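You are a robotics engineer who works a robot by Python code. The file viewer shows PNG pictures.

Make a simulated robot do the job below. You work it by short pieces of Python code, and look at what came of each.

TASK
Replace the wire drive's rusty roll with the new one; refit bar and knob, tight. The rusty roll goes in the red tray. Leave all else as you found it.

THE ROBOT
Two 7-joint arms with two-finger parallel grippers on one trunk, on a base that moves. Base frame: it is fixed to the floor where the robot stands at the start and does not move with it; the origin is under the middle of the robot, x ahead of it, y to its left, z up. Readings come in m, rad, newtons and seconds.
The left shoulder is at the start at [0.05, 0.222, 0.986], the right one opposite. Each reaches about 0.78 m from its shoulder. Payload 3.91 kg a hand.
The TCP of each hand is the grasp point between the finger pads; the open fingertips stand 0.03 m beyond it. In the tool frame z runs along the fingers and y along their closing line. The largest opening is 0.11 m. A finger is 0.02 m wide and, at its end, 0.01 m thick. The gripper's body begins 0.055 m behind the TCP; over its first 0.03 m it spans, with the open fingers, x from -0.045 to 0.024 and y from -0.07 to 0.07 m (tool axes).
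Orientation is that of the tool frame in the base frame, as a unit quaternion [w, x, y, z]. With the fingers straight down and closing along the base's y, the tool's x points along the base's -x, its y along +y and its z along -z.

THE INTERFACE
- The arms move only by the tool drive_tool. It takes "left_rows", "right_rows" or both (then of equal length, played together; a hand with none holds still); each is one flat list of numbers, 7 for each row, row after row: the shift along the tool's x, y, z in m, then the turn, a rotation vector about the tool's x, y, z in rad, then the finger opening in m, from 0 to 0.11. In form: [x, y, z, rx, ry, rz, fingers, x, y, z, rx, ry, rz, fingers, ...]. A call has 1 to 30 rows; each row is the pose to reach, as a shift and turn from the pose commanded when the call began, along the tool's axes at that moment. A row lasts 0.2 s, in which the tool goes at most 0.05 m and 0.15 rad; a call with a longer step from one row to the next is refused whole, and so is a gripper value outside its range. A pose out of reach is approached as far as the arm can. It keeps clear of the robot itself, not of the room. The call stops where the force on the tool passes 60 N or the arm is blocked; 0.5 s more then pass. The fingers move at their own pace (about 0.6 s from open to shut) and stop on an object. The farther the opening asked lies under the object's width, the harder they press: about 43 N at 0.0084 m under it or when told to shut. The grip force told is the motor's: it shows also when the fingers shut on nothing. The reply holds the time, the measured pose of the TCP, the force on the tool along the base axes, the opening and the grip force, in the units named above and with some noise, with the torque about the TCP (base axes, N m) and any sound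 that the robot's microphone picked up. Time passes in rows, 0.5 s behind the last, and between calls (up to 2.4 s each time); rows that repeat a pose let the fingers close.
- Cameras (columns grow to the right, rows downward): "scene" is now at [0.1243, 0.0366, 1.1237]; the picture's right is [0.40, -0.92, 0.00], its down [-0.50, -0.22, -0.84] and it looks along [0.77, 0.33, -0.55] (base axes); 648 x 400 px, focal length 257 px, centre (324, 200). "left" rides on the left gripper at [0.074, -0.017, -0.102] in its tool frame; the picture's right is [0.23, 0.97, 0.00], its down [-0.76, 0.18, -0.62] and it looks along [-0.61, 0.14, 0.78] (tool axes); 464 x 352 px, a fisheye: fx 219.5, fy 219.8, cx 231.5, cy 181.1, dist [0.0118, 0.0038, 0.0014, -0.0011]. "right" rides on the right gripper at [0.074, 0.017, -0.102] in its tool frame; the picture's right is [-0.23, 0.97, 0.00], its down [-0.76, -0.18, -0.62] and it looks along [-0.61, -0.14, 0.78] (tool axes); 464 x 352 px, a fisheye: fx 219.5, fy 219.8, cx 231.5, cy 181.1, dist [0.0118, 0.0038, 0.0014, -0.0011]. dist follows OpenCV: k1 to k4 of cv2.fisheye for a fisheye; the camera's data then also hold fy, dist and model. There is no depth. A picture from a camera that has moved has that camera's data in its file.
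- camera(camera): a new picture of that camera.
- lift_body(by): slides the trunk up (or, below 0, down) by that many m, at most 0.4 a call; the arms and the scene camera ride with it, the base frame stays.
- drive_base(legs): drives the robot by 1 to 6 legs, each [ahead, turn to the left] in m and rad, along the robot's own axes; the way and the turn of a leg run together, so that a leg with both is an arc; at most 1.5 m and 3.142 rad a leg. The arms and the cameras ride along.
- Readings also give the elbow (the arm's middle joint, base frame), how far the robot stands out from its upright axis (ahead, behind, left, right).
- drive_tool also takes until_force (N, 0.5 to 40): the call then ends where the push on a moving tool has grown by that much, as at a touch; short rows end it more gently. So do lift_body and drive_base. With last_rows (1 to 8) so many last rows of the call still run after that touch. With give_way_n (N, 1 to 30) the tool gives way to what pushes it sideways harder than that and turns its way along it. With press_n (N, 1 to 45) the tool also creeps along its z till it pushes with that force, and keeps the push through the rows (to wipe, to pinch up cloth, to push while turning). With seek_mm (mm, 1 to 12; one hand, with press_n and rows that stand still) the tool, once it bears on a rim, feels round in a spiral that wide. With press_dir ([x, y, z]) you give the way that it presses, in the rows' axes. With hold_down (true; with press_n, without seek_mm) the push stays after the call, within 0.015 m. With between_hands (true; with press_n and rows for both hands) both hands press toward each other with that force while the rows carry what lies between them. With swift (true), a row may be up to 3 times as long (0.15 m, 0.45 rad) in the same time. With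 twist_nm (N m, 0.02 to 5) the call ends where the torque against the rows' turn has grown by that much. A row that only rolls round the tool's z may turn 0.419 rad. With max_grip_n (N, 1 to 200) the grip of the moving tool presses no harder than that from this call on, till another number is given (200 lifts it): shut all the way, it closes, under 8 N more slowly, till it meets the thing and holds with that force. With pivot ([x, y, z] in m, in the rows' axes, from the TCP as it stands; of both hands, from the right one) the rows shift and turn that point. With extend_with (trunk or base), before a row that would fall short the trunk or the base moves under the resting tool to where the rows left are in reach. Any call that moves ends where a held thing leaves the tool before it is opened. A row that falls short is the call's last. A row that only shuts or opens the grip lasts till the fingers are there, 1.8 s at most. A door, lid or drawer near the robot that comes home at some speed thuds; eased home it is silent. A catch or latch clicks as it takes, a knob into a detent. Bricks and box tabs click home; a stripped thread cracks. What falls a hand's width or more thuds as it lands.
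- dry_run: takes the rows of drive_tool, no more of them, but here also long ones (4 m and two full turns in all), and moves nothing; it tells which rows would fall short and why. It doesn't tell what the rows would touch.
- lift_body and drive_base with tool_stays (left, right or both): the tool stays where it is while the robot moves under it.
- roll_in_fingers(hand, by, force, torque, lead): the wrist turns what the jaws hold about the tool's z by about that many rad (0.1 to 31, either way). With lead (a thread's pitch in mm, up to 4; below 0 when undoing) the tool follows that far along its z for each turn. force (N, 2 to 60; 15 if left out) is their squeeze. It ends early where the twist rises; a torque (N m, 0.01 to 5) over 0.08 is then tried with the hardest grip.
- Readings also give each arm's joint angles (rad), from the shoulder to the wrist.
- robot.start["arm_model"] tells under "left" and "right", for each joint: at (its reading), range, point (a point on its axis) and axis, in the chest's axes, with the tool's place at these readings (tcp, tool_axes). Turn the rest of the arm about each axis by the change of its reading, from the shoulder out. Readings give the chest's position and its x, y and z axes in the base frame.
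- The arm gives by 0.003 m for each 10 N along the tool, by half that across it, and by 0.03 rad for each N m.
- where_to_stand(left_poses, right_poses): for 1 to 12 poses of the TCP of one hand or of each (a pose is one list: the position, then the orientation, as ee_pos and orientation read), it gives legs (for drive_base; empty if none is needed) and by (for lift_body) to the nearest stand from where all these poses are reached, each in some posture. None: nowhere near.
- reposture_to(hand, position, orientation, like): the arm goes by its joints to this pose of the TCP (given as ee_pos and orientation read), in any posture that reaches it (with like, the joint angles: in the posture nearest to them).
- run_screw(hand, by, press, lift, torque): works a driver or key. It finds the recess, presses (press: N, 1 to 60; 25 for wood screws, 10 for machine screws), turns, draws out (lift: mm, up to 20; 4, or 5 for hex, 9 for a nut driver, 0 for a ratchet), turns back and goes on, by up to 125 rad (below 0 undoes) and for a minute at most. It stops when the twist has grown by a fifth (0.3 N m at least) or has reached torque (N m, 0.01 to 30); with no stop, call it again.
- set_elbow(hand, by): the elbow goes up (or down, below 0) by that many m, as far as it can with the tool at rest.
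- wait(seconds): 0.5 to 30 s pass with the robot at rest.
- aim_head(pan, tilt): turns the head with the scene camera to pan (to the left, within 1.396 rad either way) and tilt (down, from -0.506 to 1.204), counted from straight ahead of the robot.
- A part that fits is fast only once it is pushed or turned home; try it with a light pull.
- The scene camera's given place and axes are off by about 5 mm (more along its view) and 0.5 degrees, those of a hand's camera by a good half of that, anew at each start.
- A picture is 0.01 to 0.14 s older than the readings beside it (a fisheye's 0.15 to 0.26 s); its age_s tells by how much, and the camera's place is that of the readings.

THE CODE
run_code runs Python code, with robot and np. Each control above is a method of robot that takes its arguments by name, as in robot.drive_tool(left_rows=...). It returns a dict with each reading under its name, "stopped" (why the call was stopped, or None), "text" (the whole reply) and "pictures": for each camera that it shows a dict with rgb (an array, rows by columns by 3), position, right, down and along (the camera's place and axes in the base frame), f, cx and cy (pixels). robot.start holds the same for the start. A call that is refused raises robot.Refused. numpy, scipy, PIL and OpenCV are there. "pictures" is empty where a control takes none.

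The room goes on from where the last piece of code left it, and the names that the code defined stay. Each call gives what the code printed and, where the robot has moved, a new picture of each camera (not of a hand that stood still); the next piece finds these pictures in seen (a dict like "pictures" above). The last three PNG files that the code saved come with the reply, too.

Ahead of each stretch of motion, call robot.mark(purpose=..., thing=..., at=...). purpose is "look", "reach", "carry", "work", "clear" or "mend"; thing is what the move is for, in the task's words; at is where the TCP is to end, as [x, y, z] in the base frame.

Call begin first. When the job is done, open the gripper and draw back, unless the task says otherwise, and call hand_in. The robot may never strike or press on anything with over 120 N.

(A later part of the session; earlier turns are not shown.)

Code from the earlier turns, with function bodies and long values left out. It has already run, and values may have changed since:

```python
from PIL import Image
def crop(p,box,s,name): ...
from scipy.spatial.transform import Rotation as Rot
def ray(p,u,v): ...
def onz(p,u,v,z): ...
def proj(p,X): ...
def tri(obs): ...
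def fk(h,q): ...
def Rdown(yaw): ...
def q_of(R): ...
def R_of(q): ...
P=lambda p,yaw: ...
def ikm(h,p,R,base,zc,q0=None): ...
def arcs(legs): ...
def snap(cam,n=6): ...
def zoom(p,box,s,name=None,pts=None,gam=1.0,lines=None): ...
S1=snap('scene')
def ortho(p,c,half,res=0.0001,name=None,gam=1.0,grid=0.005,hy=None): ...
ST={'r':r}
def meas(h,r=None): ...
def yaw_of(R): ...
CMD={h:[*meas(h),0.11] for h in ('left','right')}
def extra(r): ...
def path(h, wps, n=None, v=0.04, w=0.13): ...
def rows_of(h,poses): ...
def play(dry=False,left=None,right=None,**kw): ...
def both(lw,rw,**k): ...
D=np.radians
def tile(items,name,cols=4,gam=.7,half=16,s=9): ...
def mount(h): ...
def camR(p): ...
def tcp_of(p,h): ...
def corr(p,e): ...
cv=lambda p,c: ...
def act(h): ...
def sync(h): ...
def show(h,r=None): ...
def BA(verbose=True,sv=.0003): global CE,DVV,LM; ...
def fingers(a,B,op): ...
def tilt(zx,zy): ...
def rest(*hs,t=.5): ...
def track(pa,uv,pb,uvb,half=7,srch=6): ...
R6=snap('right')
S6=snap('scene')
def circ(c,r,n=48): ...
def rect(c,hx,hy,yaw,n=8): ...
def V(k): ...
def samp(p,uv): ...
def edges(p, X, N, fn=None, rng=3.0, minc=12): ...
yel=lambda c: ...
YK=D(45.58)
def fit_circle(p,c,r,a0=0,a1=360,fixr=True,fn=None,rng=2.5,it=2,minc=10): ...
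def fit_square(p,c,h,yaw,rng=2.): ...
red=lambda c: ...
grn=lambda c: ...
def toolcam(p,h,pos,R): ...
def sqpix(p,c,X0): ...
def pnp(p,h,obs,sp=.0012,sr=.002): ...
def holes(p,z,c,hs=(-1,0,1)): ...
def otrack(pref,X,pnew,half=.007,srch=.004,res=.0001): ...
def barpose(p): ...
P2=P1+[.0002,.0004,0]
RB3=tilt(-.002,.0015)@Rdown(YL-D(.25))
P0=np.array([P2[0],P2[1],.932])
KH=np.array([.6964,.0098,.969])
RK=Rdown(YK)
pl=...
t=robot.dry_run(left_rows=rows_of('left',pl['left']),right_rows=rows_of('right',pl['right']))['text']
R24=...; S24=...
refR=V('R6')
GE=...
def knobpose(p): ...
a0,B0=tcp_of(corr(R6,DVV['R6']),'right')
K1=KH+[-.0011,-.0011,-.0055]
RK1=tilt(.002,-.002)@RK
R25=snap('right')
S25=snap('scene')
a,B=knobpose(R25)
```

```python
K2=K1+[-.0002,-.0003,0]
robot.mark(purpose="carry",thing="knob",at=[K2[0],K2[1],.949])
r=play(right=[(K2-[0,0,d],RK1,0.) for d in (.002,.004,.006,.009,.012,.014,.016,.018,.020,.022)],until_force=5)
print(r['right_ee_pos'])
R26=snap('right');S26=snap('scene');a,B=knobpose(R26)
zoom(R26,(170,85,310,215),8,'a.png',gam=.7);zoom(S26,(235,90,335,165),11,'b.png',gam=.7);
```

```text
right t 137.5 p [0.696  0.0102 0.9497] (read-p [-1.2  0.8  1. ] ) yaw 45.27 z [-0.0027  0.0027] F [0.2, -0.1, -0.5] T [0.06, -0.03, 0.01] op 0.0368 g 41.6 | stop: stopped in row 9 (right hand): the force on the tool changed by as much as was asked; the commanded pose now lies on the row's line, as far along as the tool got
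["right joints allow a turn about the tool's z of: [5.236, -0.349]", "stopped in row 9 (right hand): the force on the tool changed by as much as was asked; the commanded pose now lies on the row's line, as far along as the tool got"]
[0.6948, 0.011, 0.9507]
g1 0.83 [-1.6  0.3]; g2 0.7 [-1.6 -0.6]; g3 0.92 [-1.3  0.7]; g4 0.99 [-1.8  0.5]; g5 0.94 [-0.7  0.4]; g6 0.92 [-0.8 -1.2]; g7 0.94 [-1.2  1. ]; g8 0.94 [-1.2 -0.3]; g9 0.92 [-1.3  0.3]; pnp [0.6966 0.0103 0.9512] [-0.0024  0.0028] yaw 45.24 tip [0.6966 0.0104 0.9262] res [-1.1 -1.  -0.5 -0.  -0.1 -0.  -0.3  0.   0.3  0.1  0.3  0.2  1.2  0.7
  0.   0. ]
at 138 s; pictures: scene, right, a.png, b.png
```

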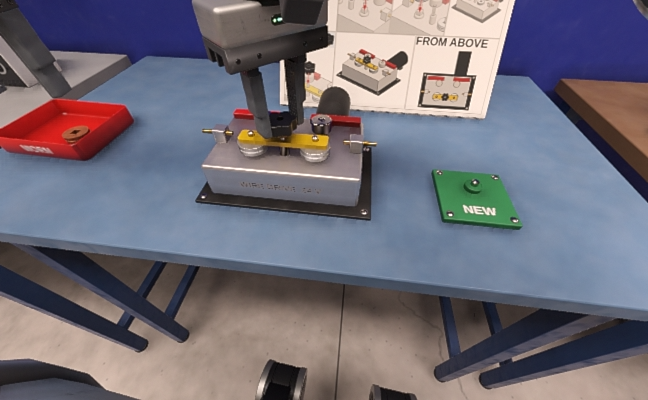

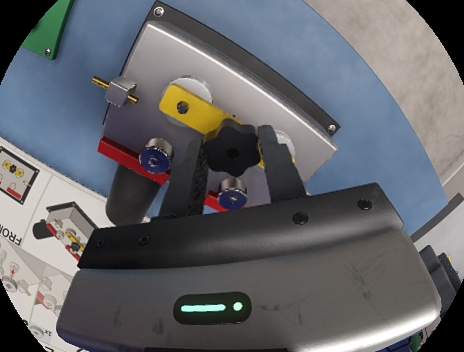

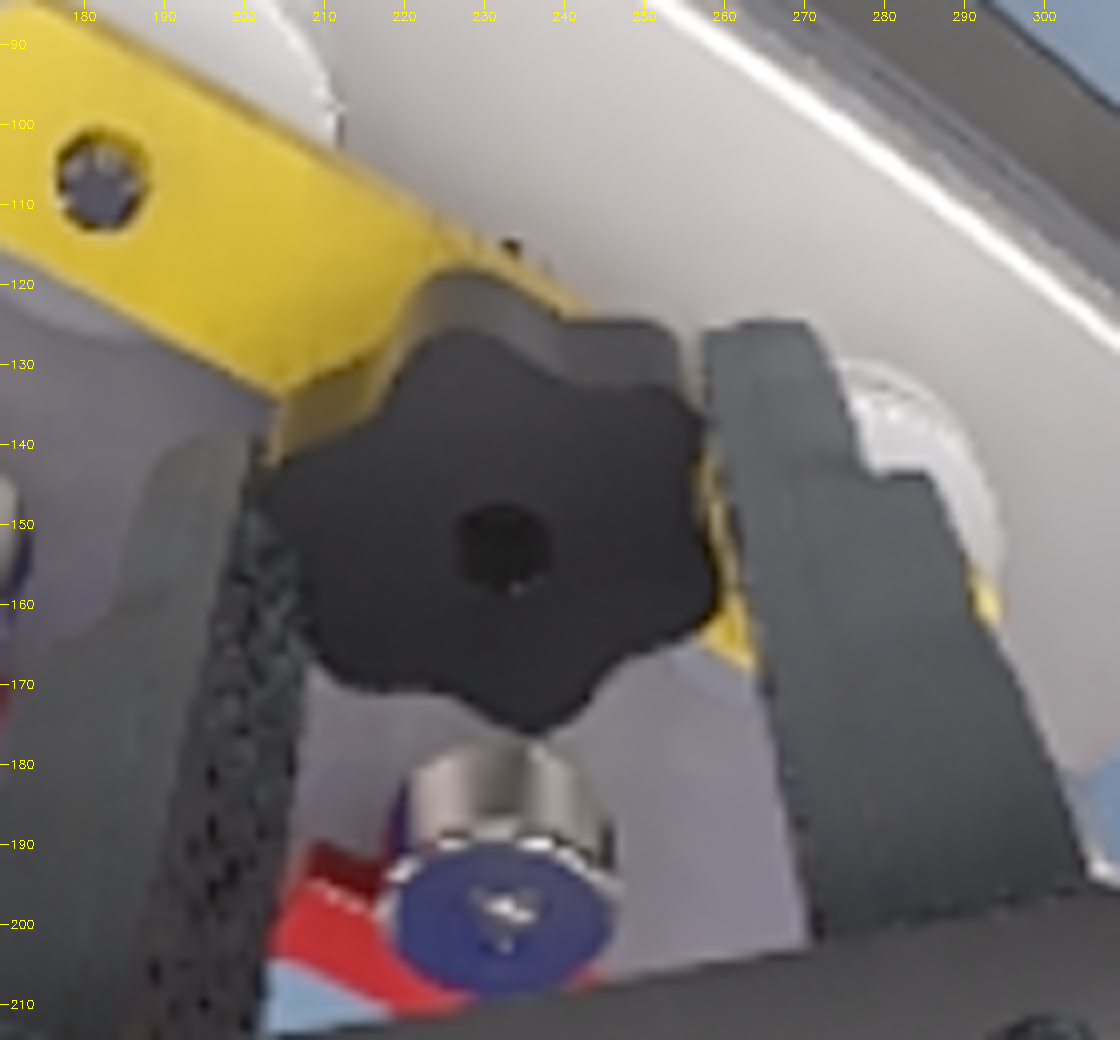

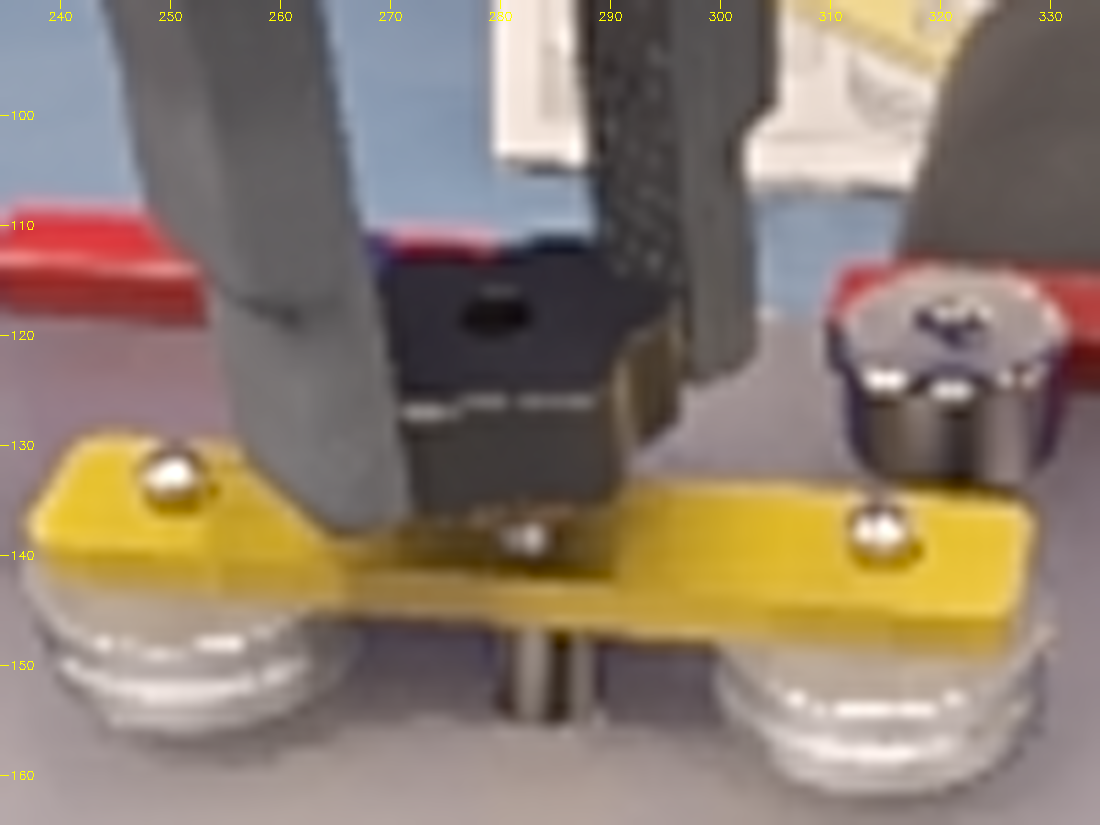

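```python
K3=np.array([K2[0],K2[1],.9495]);CMD['right']=[K3.copy(),RK1,0.]
robot.mark(purpose="work",thing="knob",at=[K3[0],K3[1],.9488])
rz=lambda t:Rot.from_rotvec([0,0,t]).as_matrix()
ang=np.cumsum([.05,.1,.15,.2]+[.28]*9+[.12])
r=play(right=[(K3,RK1@rz(t),0.) for t in ang],press_n=4,twist_nm=.3)
print(r['right_ee_pos'],r['right_joint angles'])
R27=snap('right');S27=snap('scene')
zoom(R27,(170,85,310,215),8,'a.png',gam=.7);zoom(S27,(235,90,335,165),11,'b.png',gam=.7);
```

```text
right t 140.7 p [0.6957 0.0109 0.9496] (read-p [-0.2  0.1 -0.2] ) yaw -134.62 z [0.0045 0.0004] F [2.0, 1.3, 4.7] T [-0.09, 0.04, 0.07] op 0.0368 g 41.6 | stop: None
["right joints allow a turn about the tool's z of: [2.618, -3.491]"]
[0.6955, 0.011, 0.9494] [2.213, -0.194, -1.841, 1.216, -0.843, 1.468, 0.382]
at 141 s; pictures: scene, right, a.png, b.png
```

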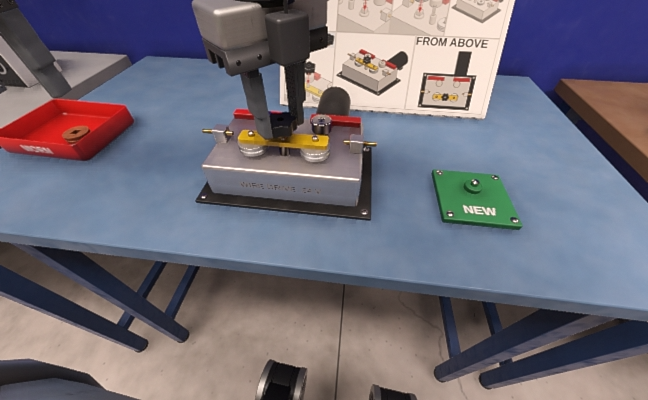

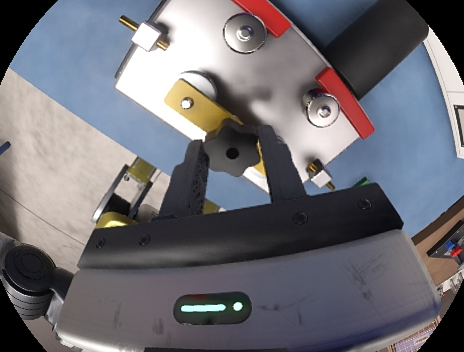

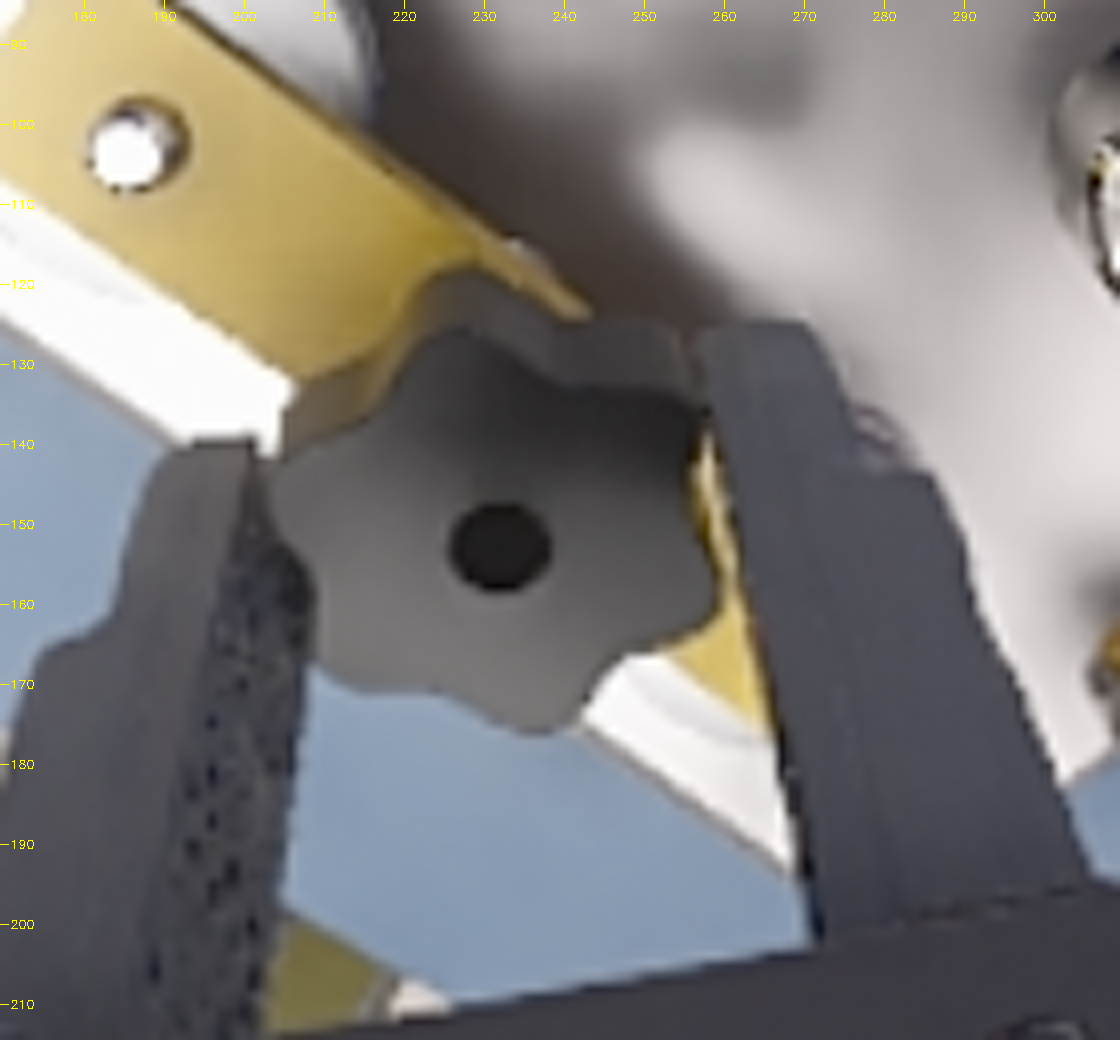

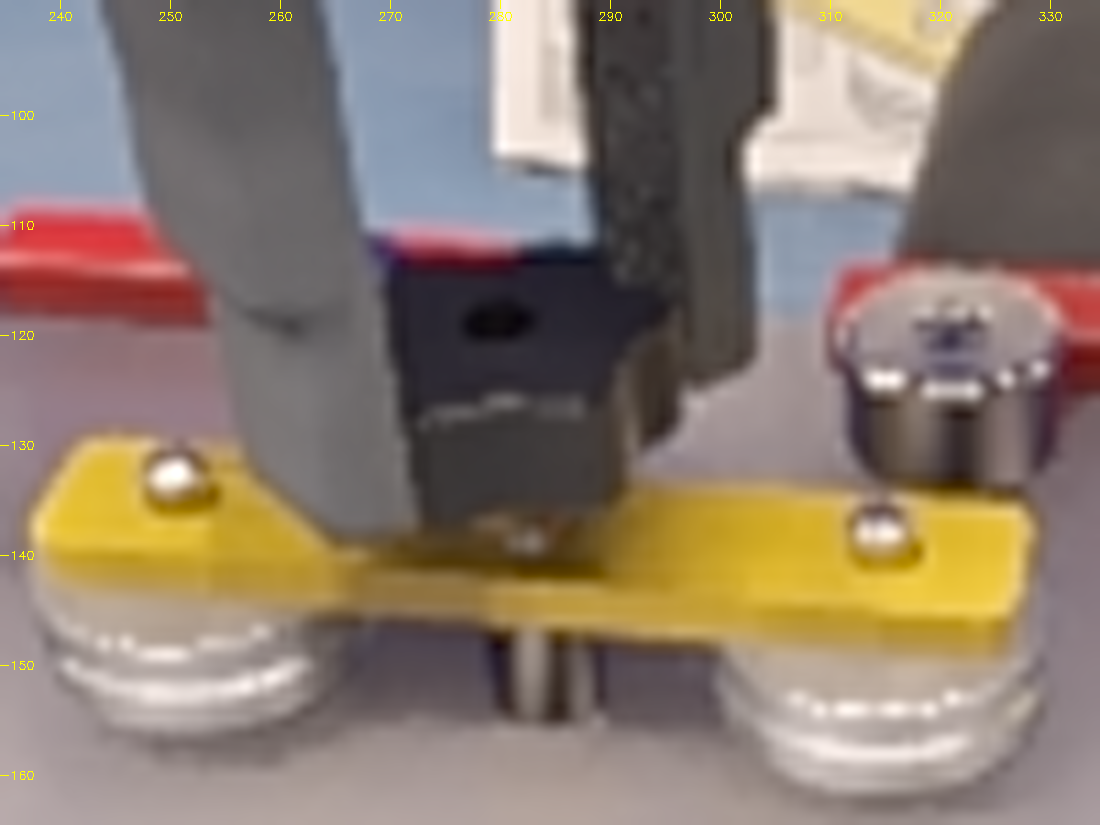

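```python
robot.mark(purpose="work",thing="knob",at=[K3[0],K3[1],.9445])
c=CMD['right'];r=play(right=[(c[0]+[.0002,.0001,.002],c[1],0.)])
r=robot.roll_in_fingers(hand='right',by=28,force=20,torque=0.4,lead=1.25);ST['r']=r
print(extra(r),r['right_joint angles'],r['right_elbow']);show('right')
R28=snap('right');S28=snap('scene');L28=snap('left')
zoom(R28,(170,85,310,215),8,'a.png',gam=.7);zoom(S28,(235,90,335,165),11,'b.png',gam=.7);
```

```text
right t 141.0 p [0.6959 0.0108 0.9496] (read-p [-0.4  0.2 -0.2] ) yaw -134.62 z [0.0038 0.0001] F [0.7, 1.2, 0.2] T [0.0, 0.01, -0.04] op 0.0368 g 41.8 | stop: None
["right joints allow a turn about the tool's z of: [2.618, -3.491]"]
['fingers rolled: 22.27', 'strokes: 12', 'stopped: the twist at the wrist rose to the torque asked for'] [1.908, -0.164, -1.463, 1.227, -1.271, 1.717, 0.185] [0.6085, -0.2615, 1.0832]
right t 203.6 p [0.6957 0.0098 0.9458] (read-p [ 0.1  0.6 -0.3] ) yaw -114.48 z [0.0038 0.012 ] F [-0.2, 0.6, -0.4] T [-0.02, -0.04, 0.01] op 0.0565 g 0.0 | stop: the twist at the wrist rose to the torque asked for
at 204 s; pictures: scene, right, a.png, b.png
```

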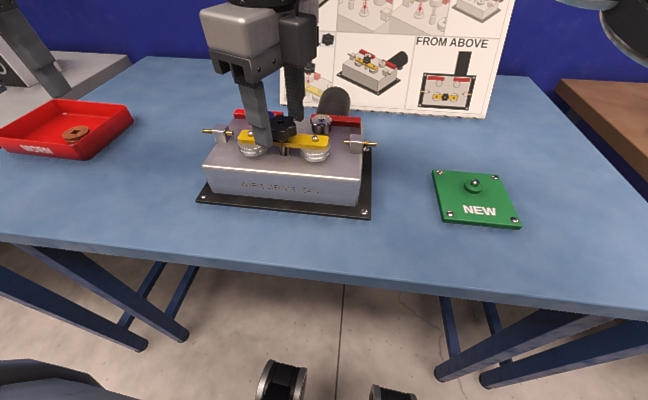

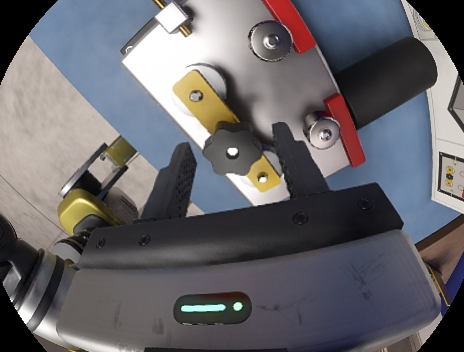

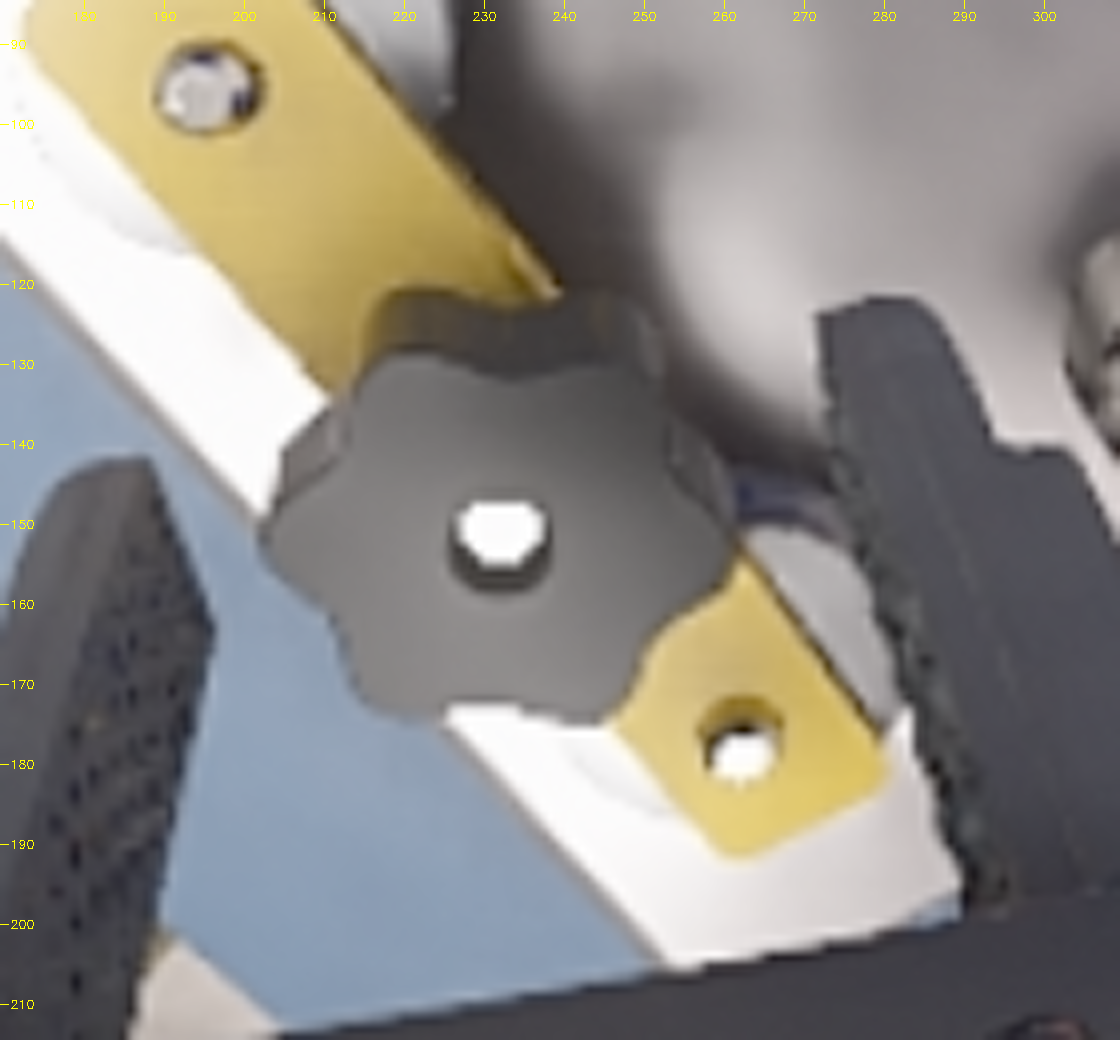

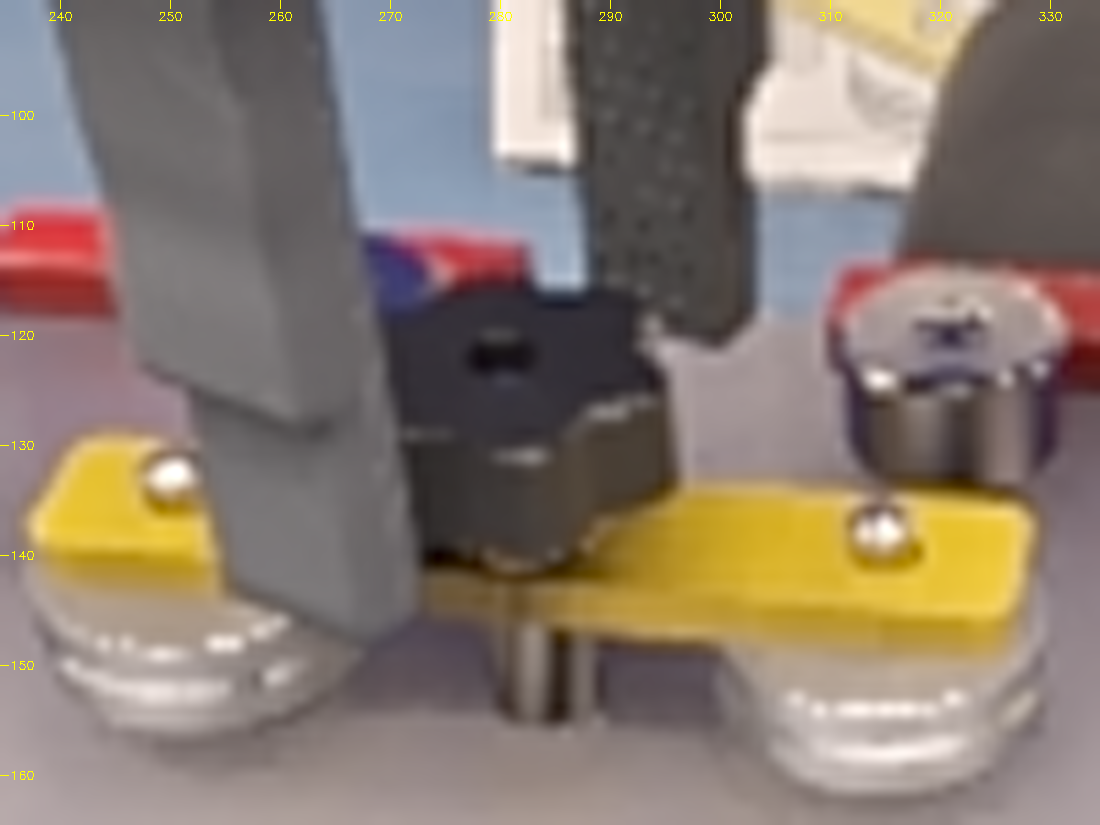

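```python
K4=np.array([.6957,.0101,.9456]);RK4=Rdown(D(-114.5));CMD['right']=[K4.copy(),RK4,.057]
robot.mark(purpose="clear",thing="knob",at=[.64,-.16,1.04])
pl=path('right',[(K4+[0,0,.04],RK4,.06),([.64,-.16,1.04],Rdown(D(-60)),.07)])
t=robot.dry_run(right_rows=rows_of('right',pl))['text'];print(t)
play(right=pl)
S29=snap('scene');L29=snap('left');R29=snap('right')
Image.fromarray(np.vstack([zoom(s,(220,100,350,170),9,gam=.7) for s in (S1,S29)])).save('a.png')
print(track(S1,(280.2,121.3),S29,(280.2,121.3),half=5,srch=3),track(S1,(314.4,137.5),S29,(314.4,137.5),half=9,srch=3),track(S1,(321,119),S29,(321,119),half=10,srch=3))
zoom(L29,(0,60,110,160),9,'b.png',gam=.7)
Image.fromarray(np.vstack([S1['rgb'],S29['rgb']]).astype(np.uint8)).resize((972,1200)).save('c.png')
```

```text
every row is in reach
right t 206.4 p [ 0.6398 -0.1619  1.0383] (read-p [-0.1  0.6 -0.9] ) yaw -60.05 z [0.0018 0.0102] F [0.0, 0.4, -0.3] T [0.0, 0.02, -0.01] op 0.0686 g 0.1 | stop: None
["right joints allow a turn about the tool's z of: [4.538, -2.269]"]
((280.325, 121.55), 0.9188346266746521) ((314.525, 137.625), 0.980736255645752) ((321.125, 119.125), 0.8421623706817627)
at 206 s; pictures: scene, right, a.png, b.png, c.png
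```

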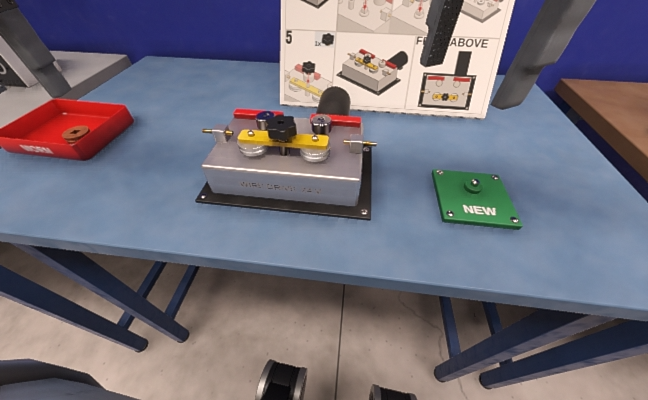

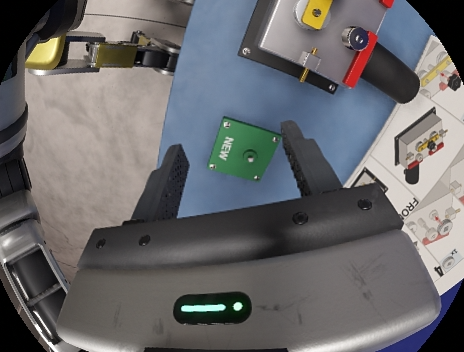

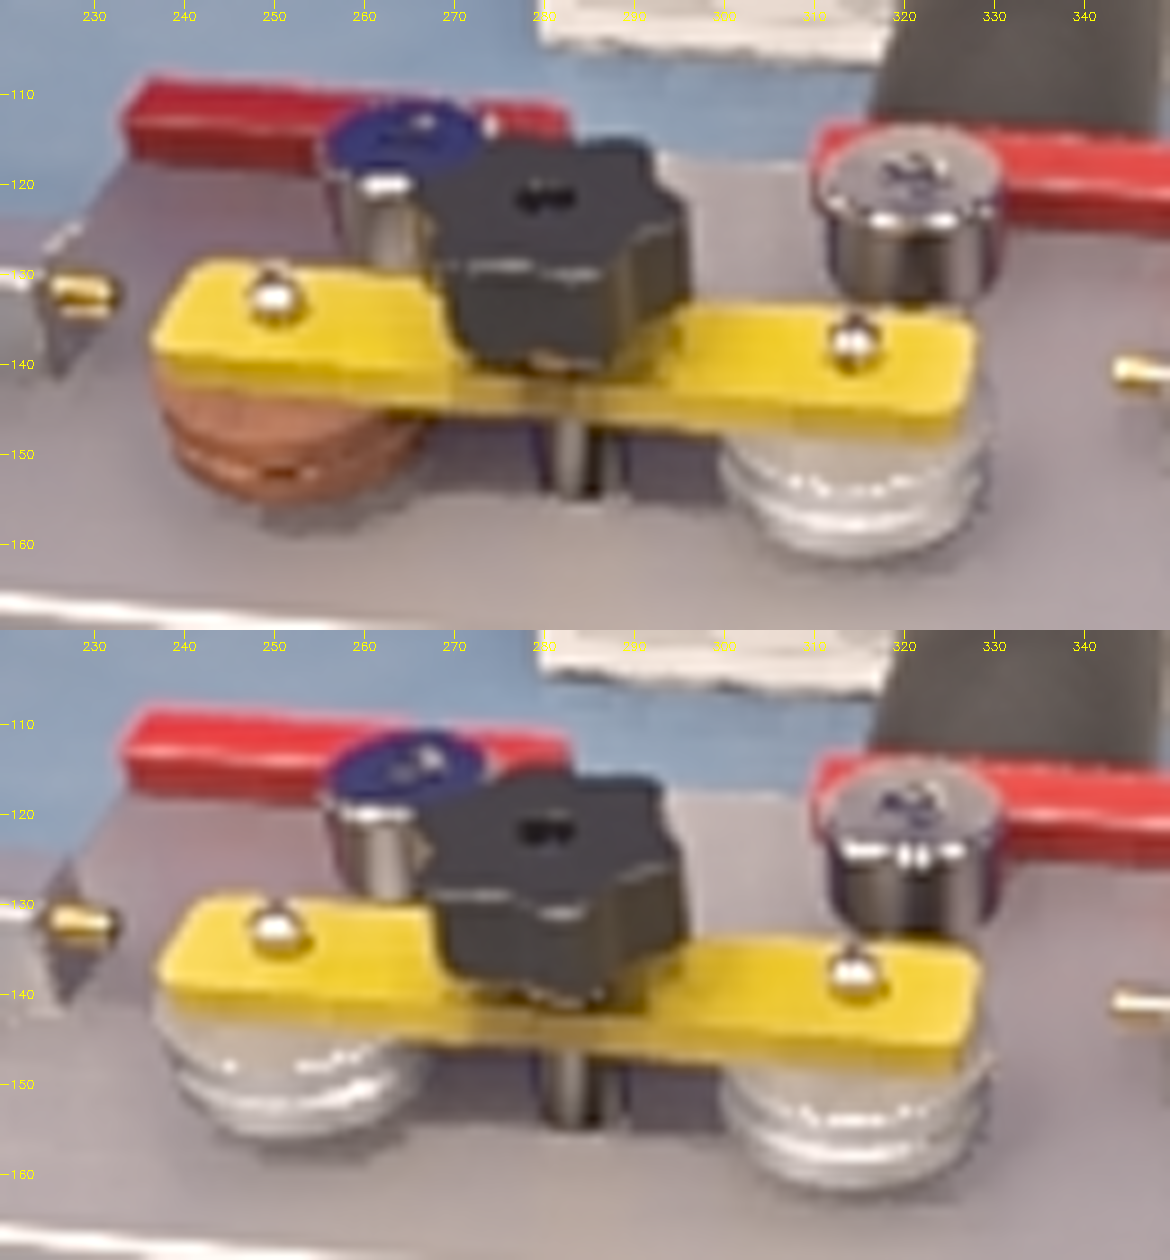

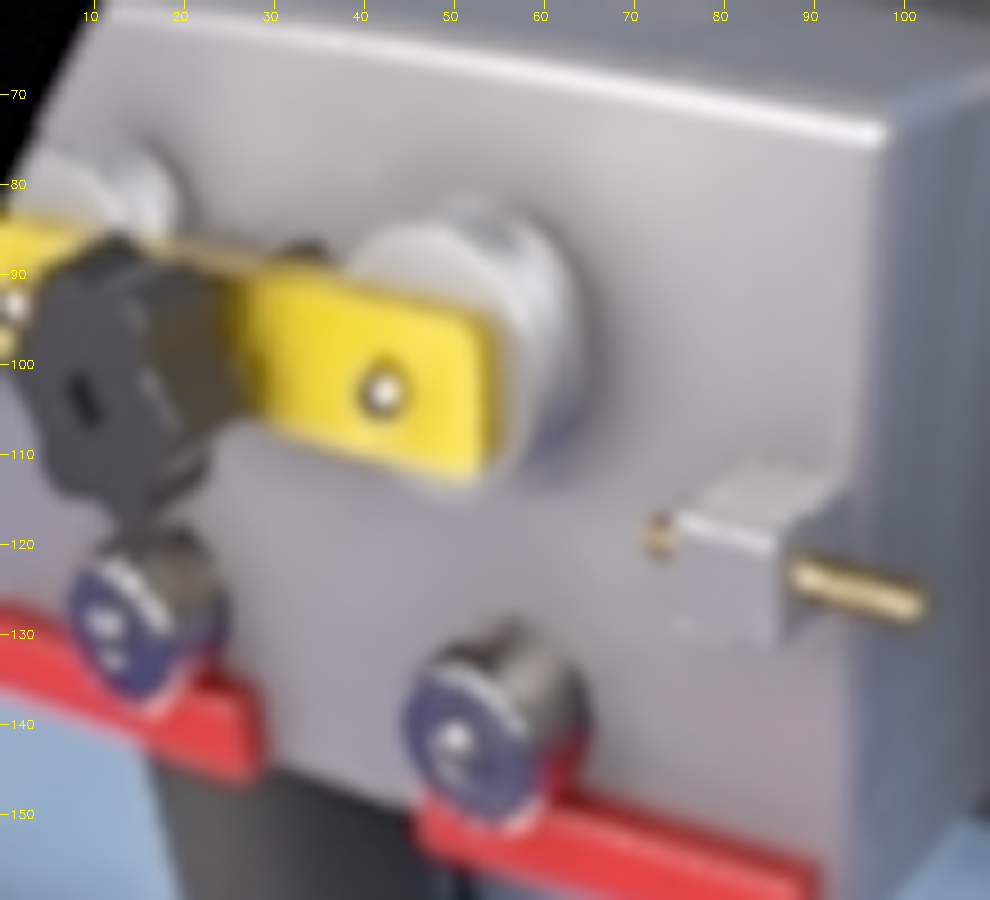

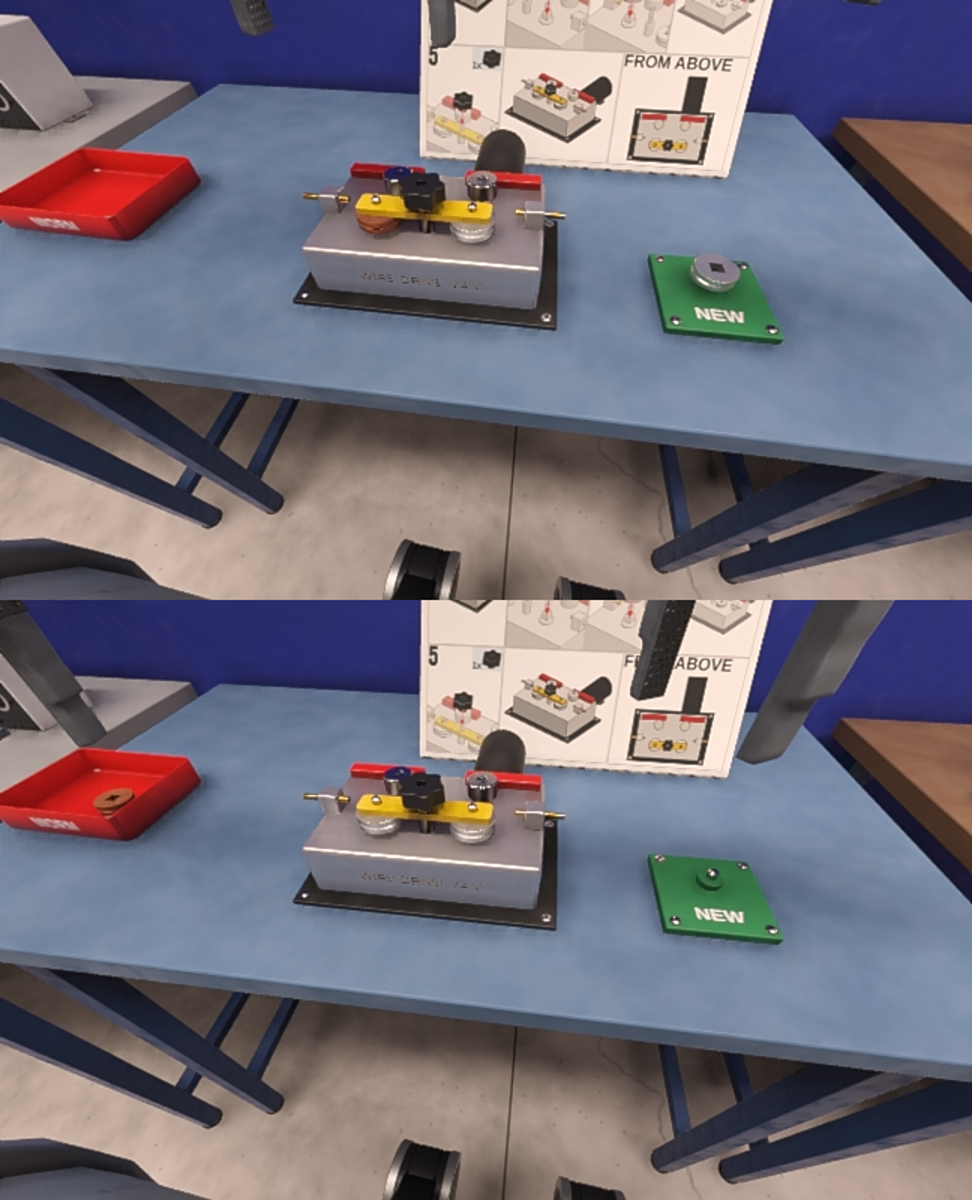

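Request:
hand_in()

```text
Handed in.
```

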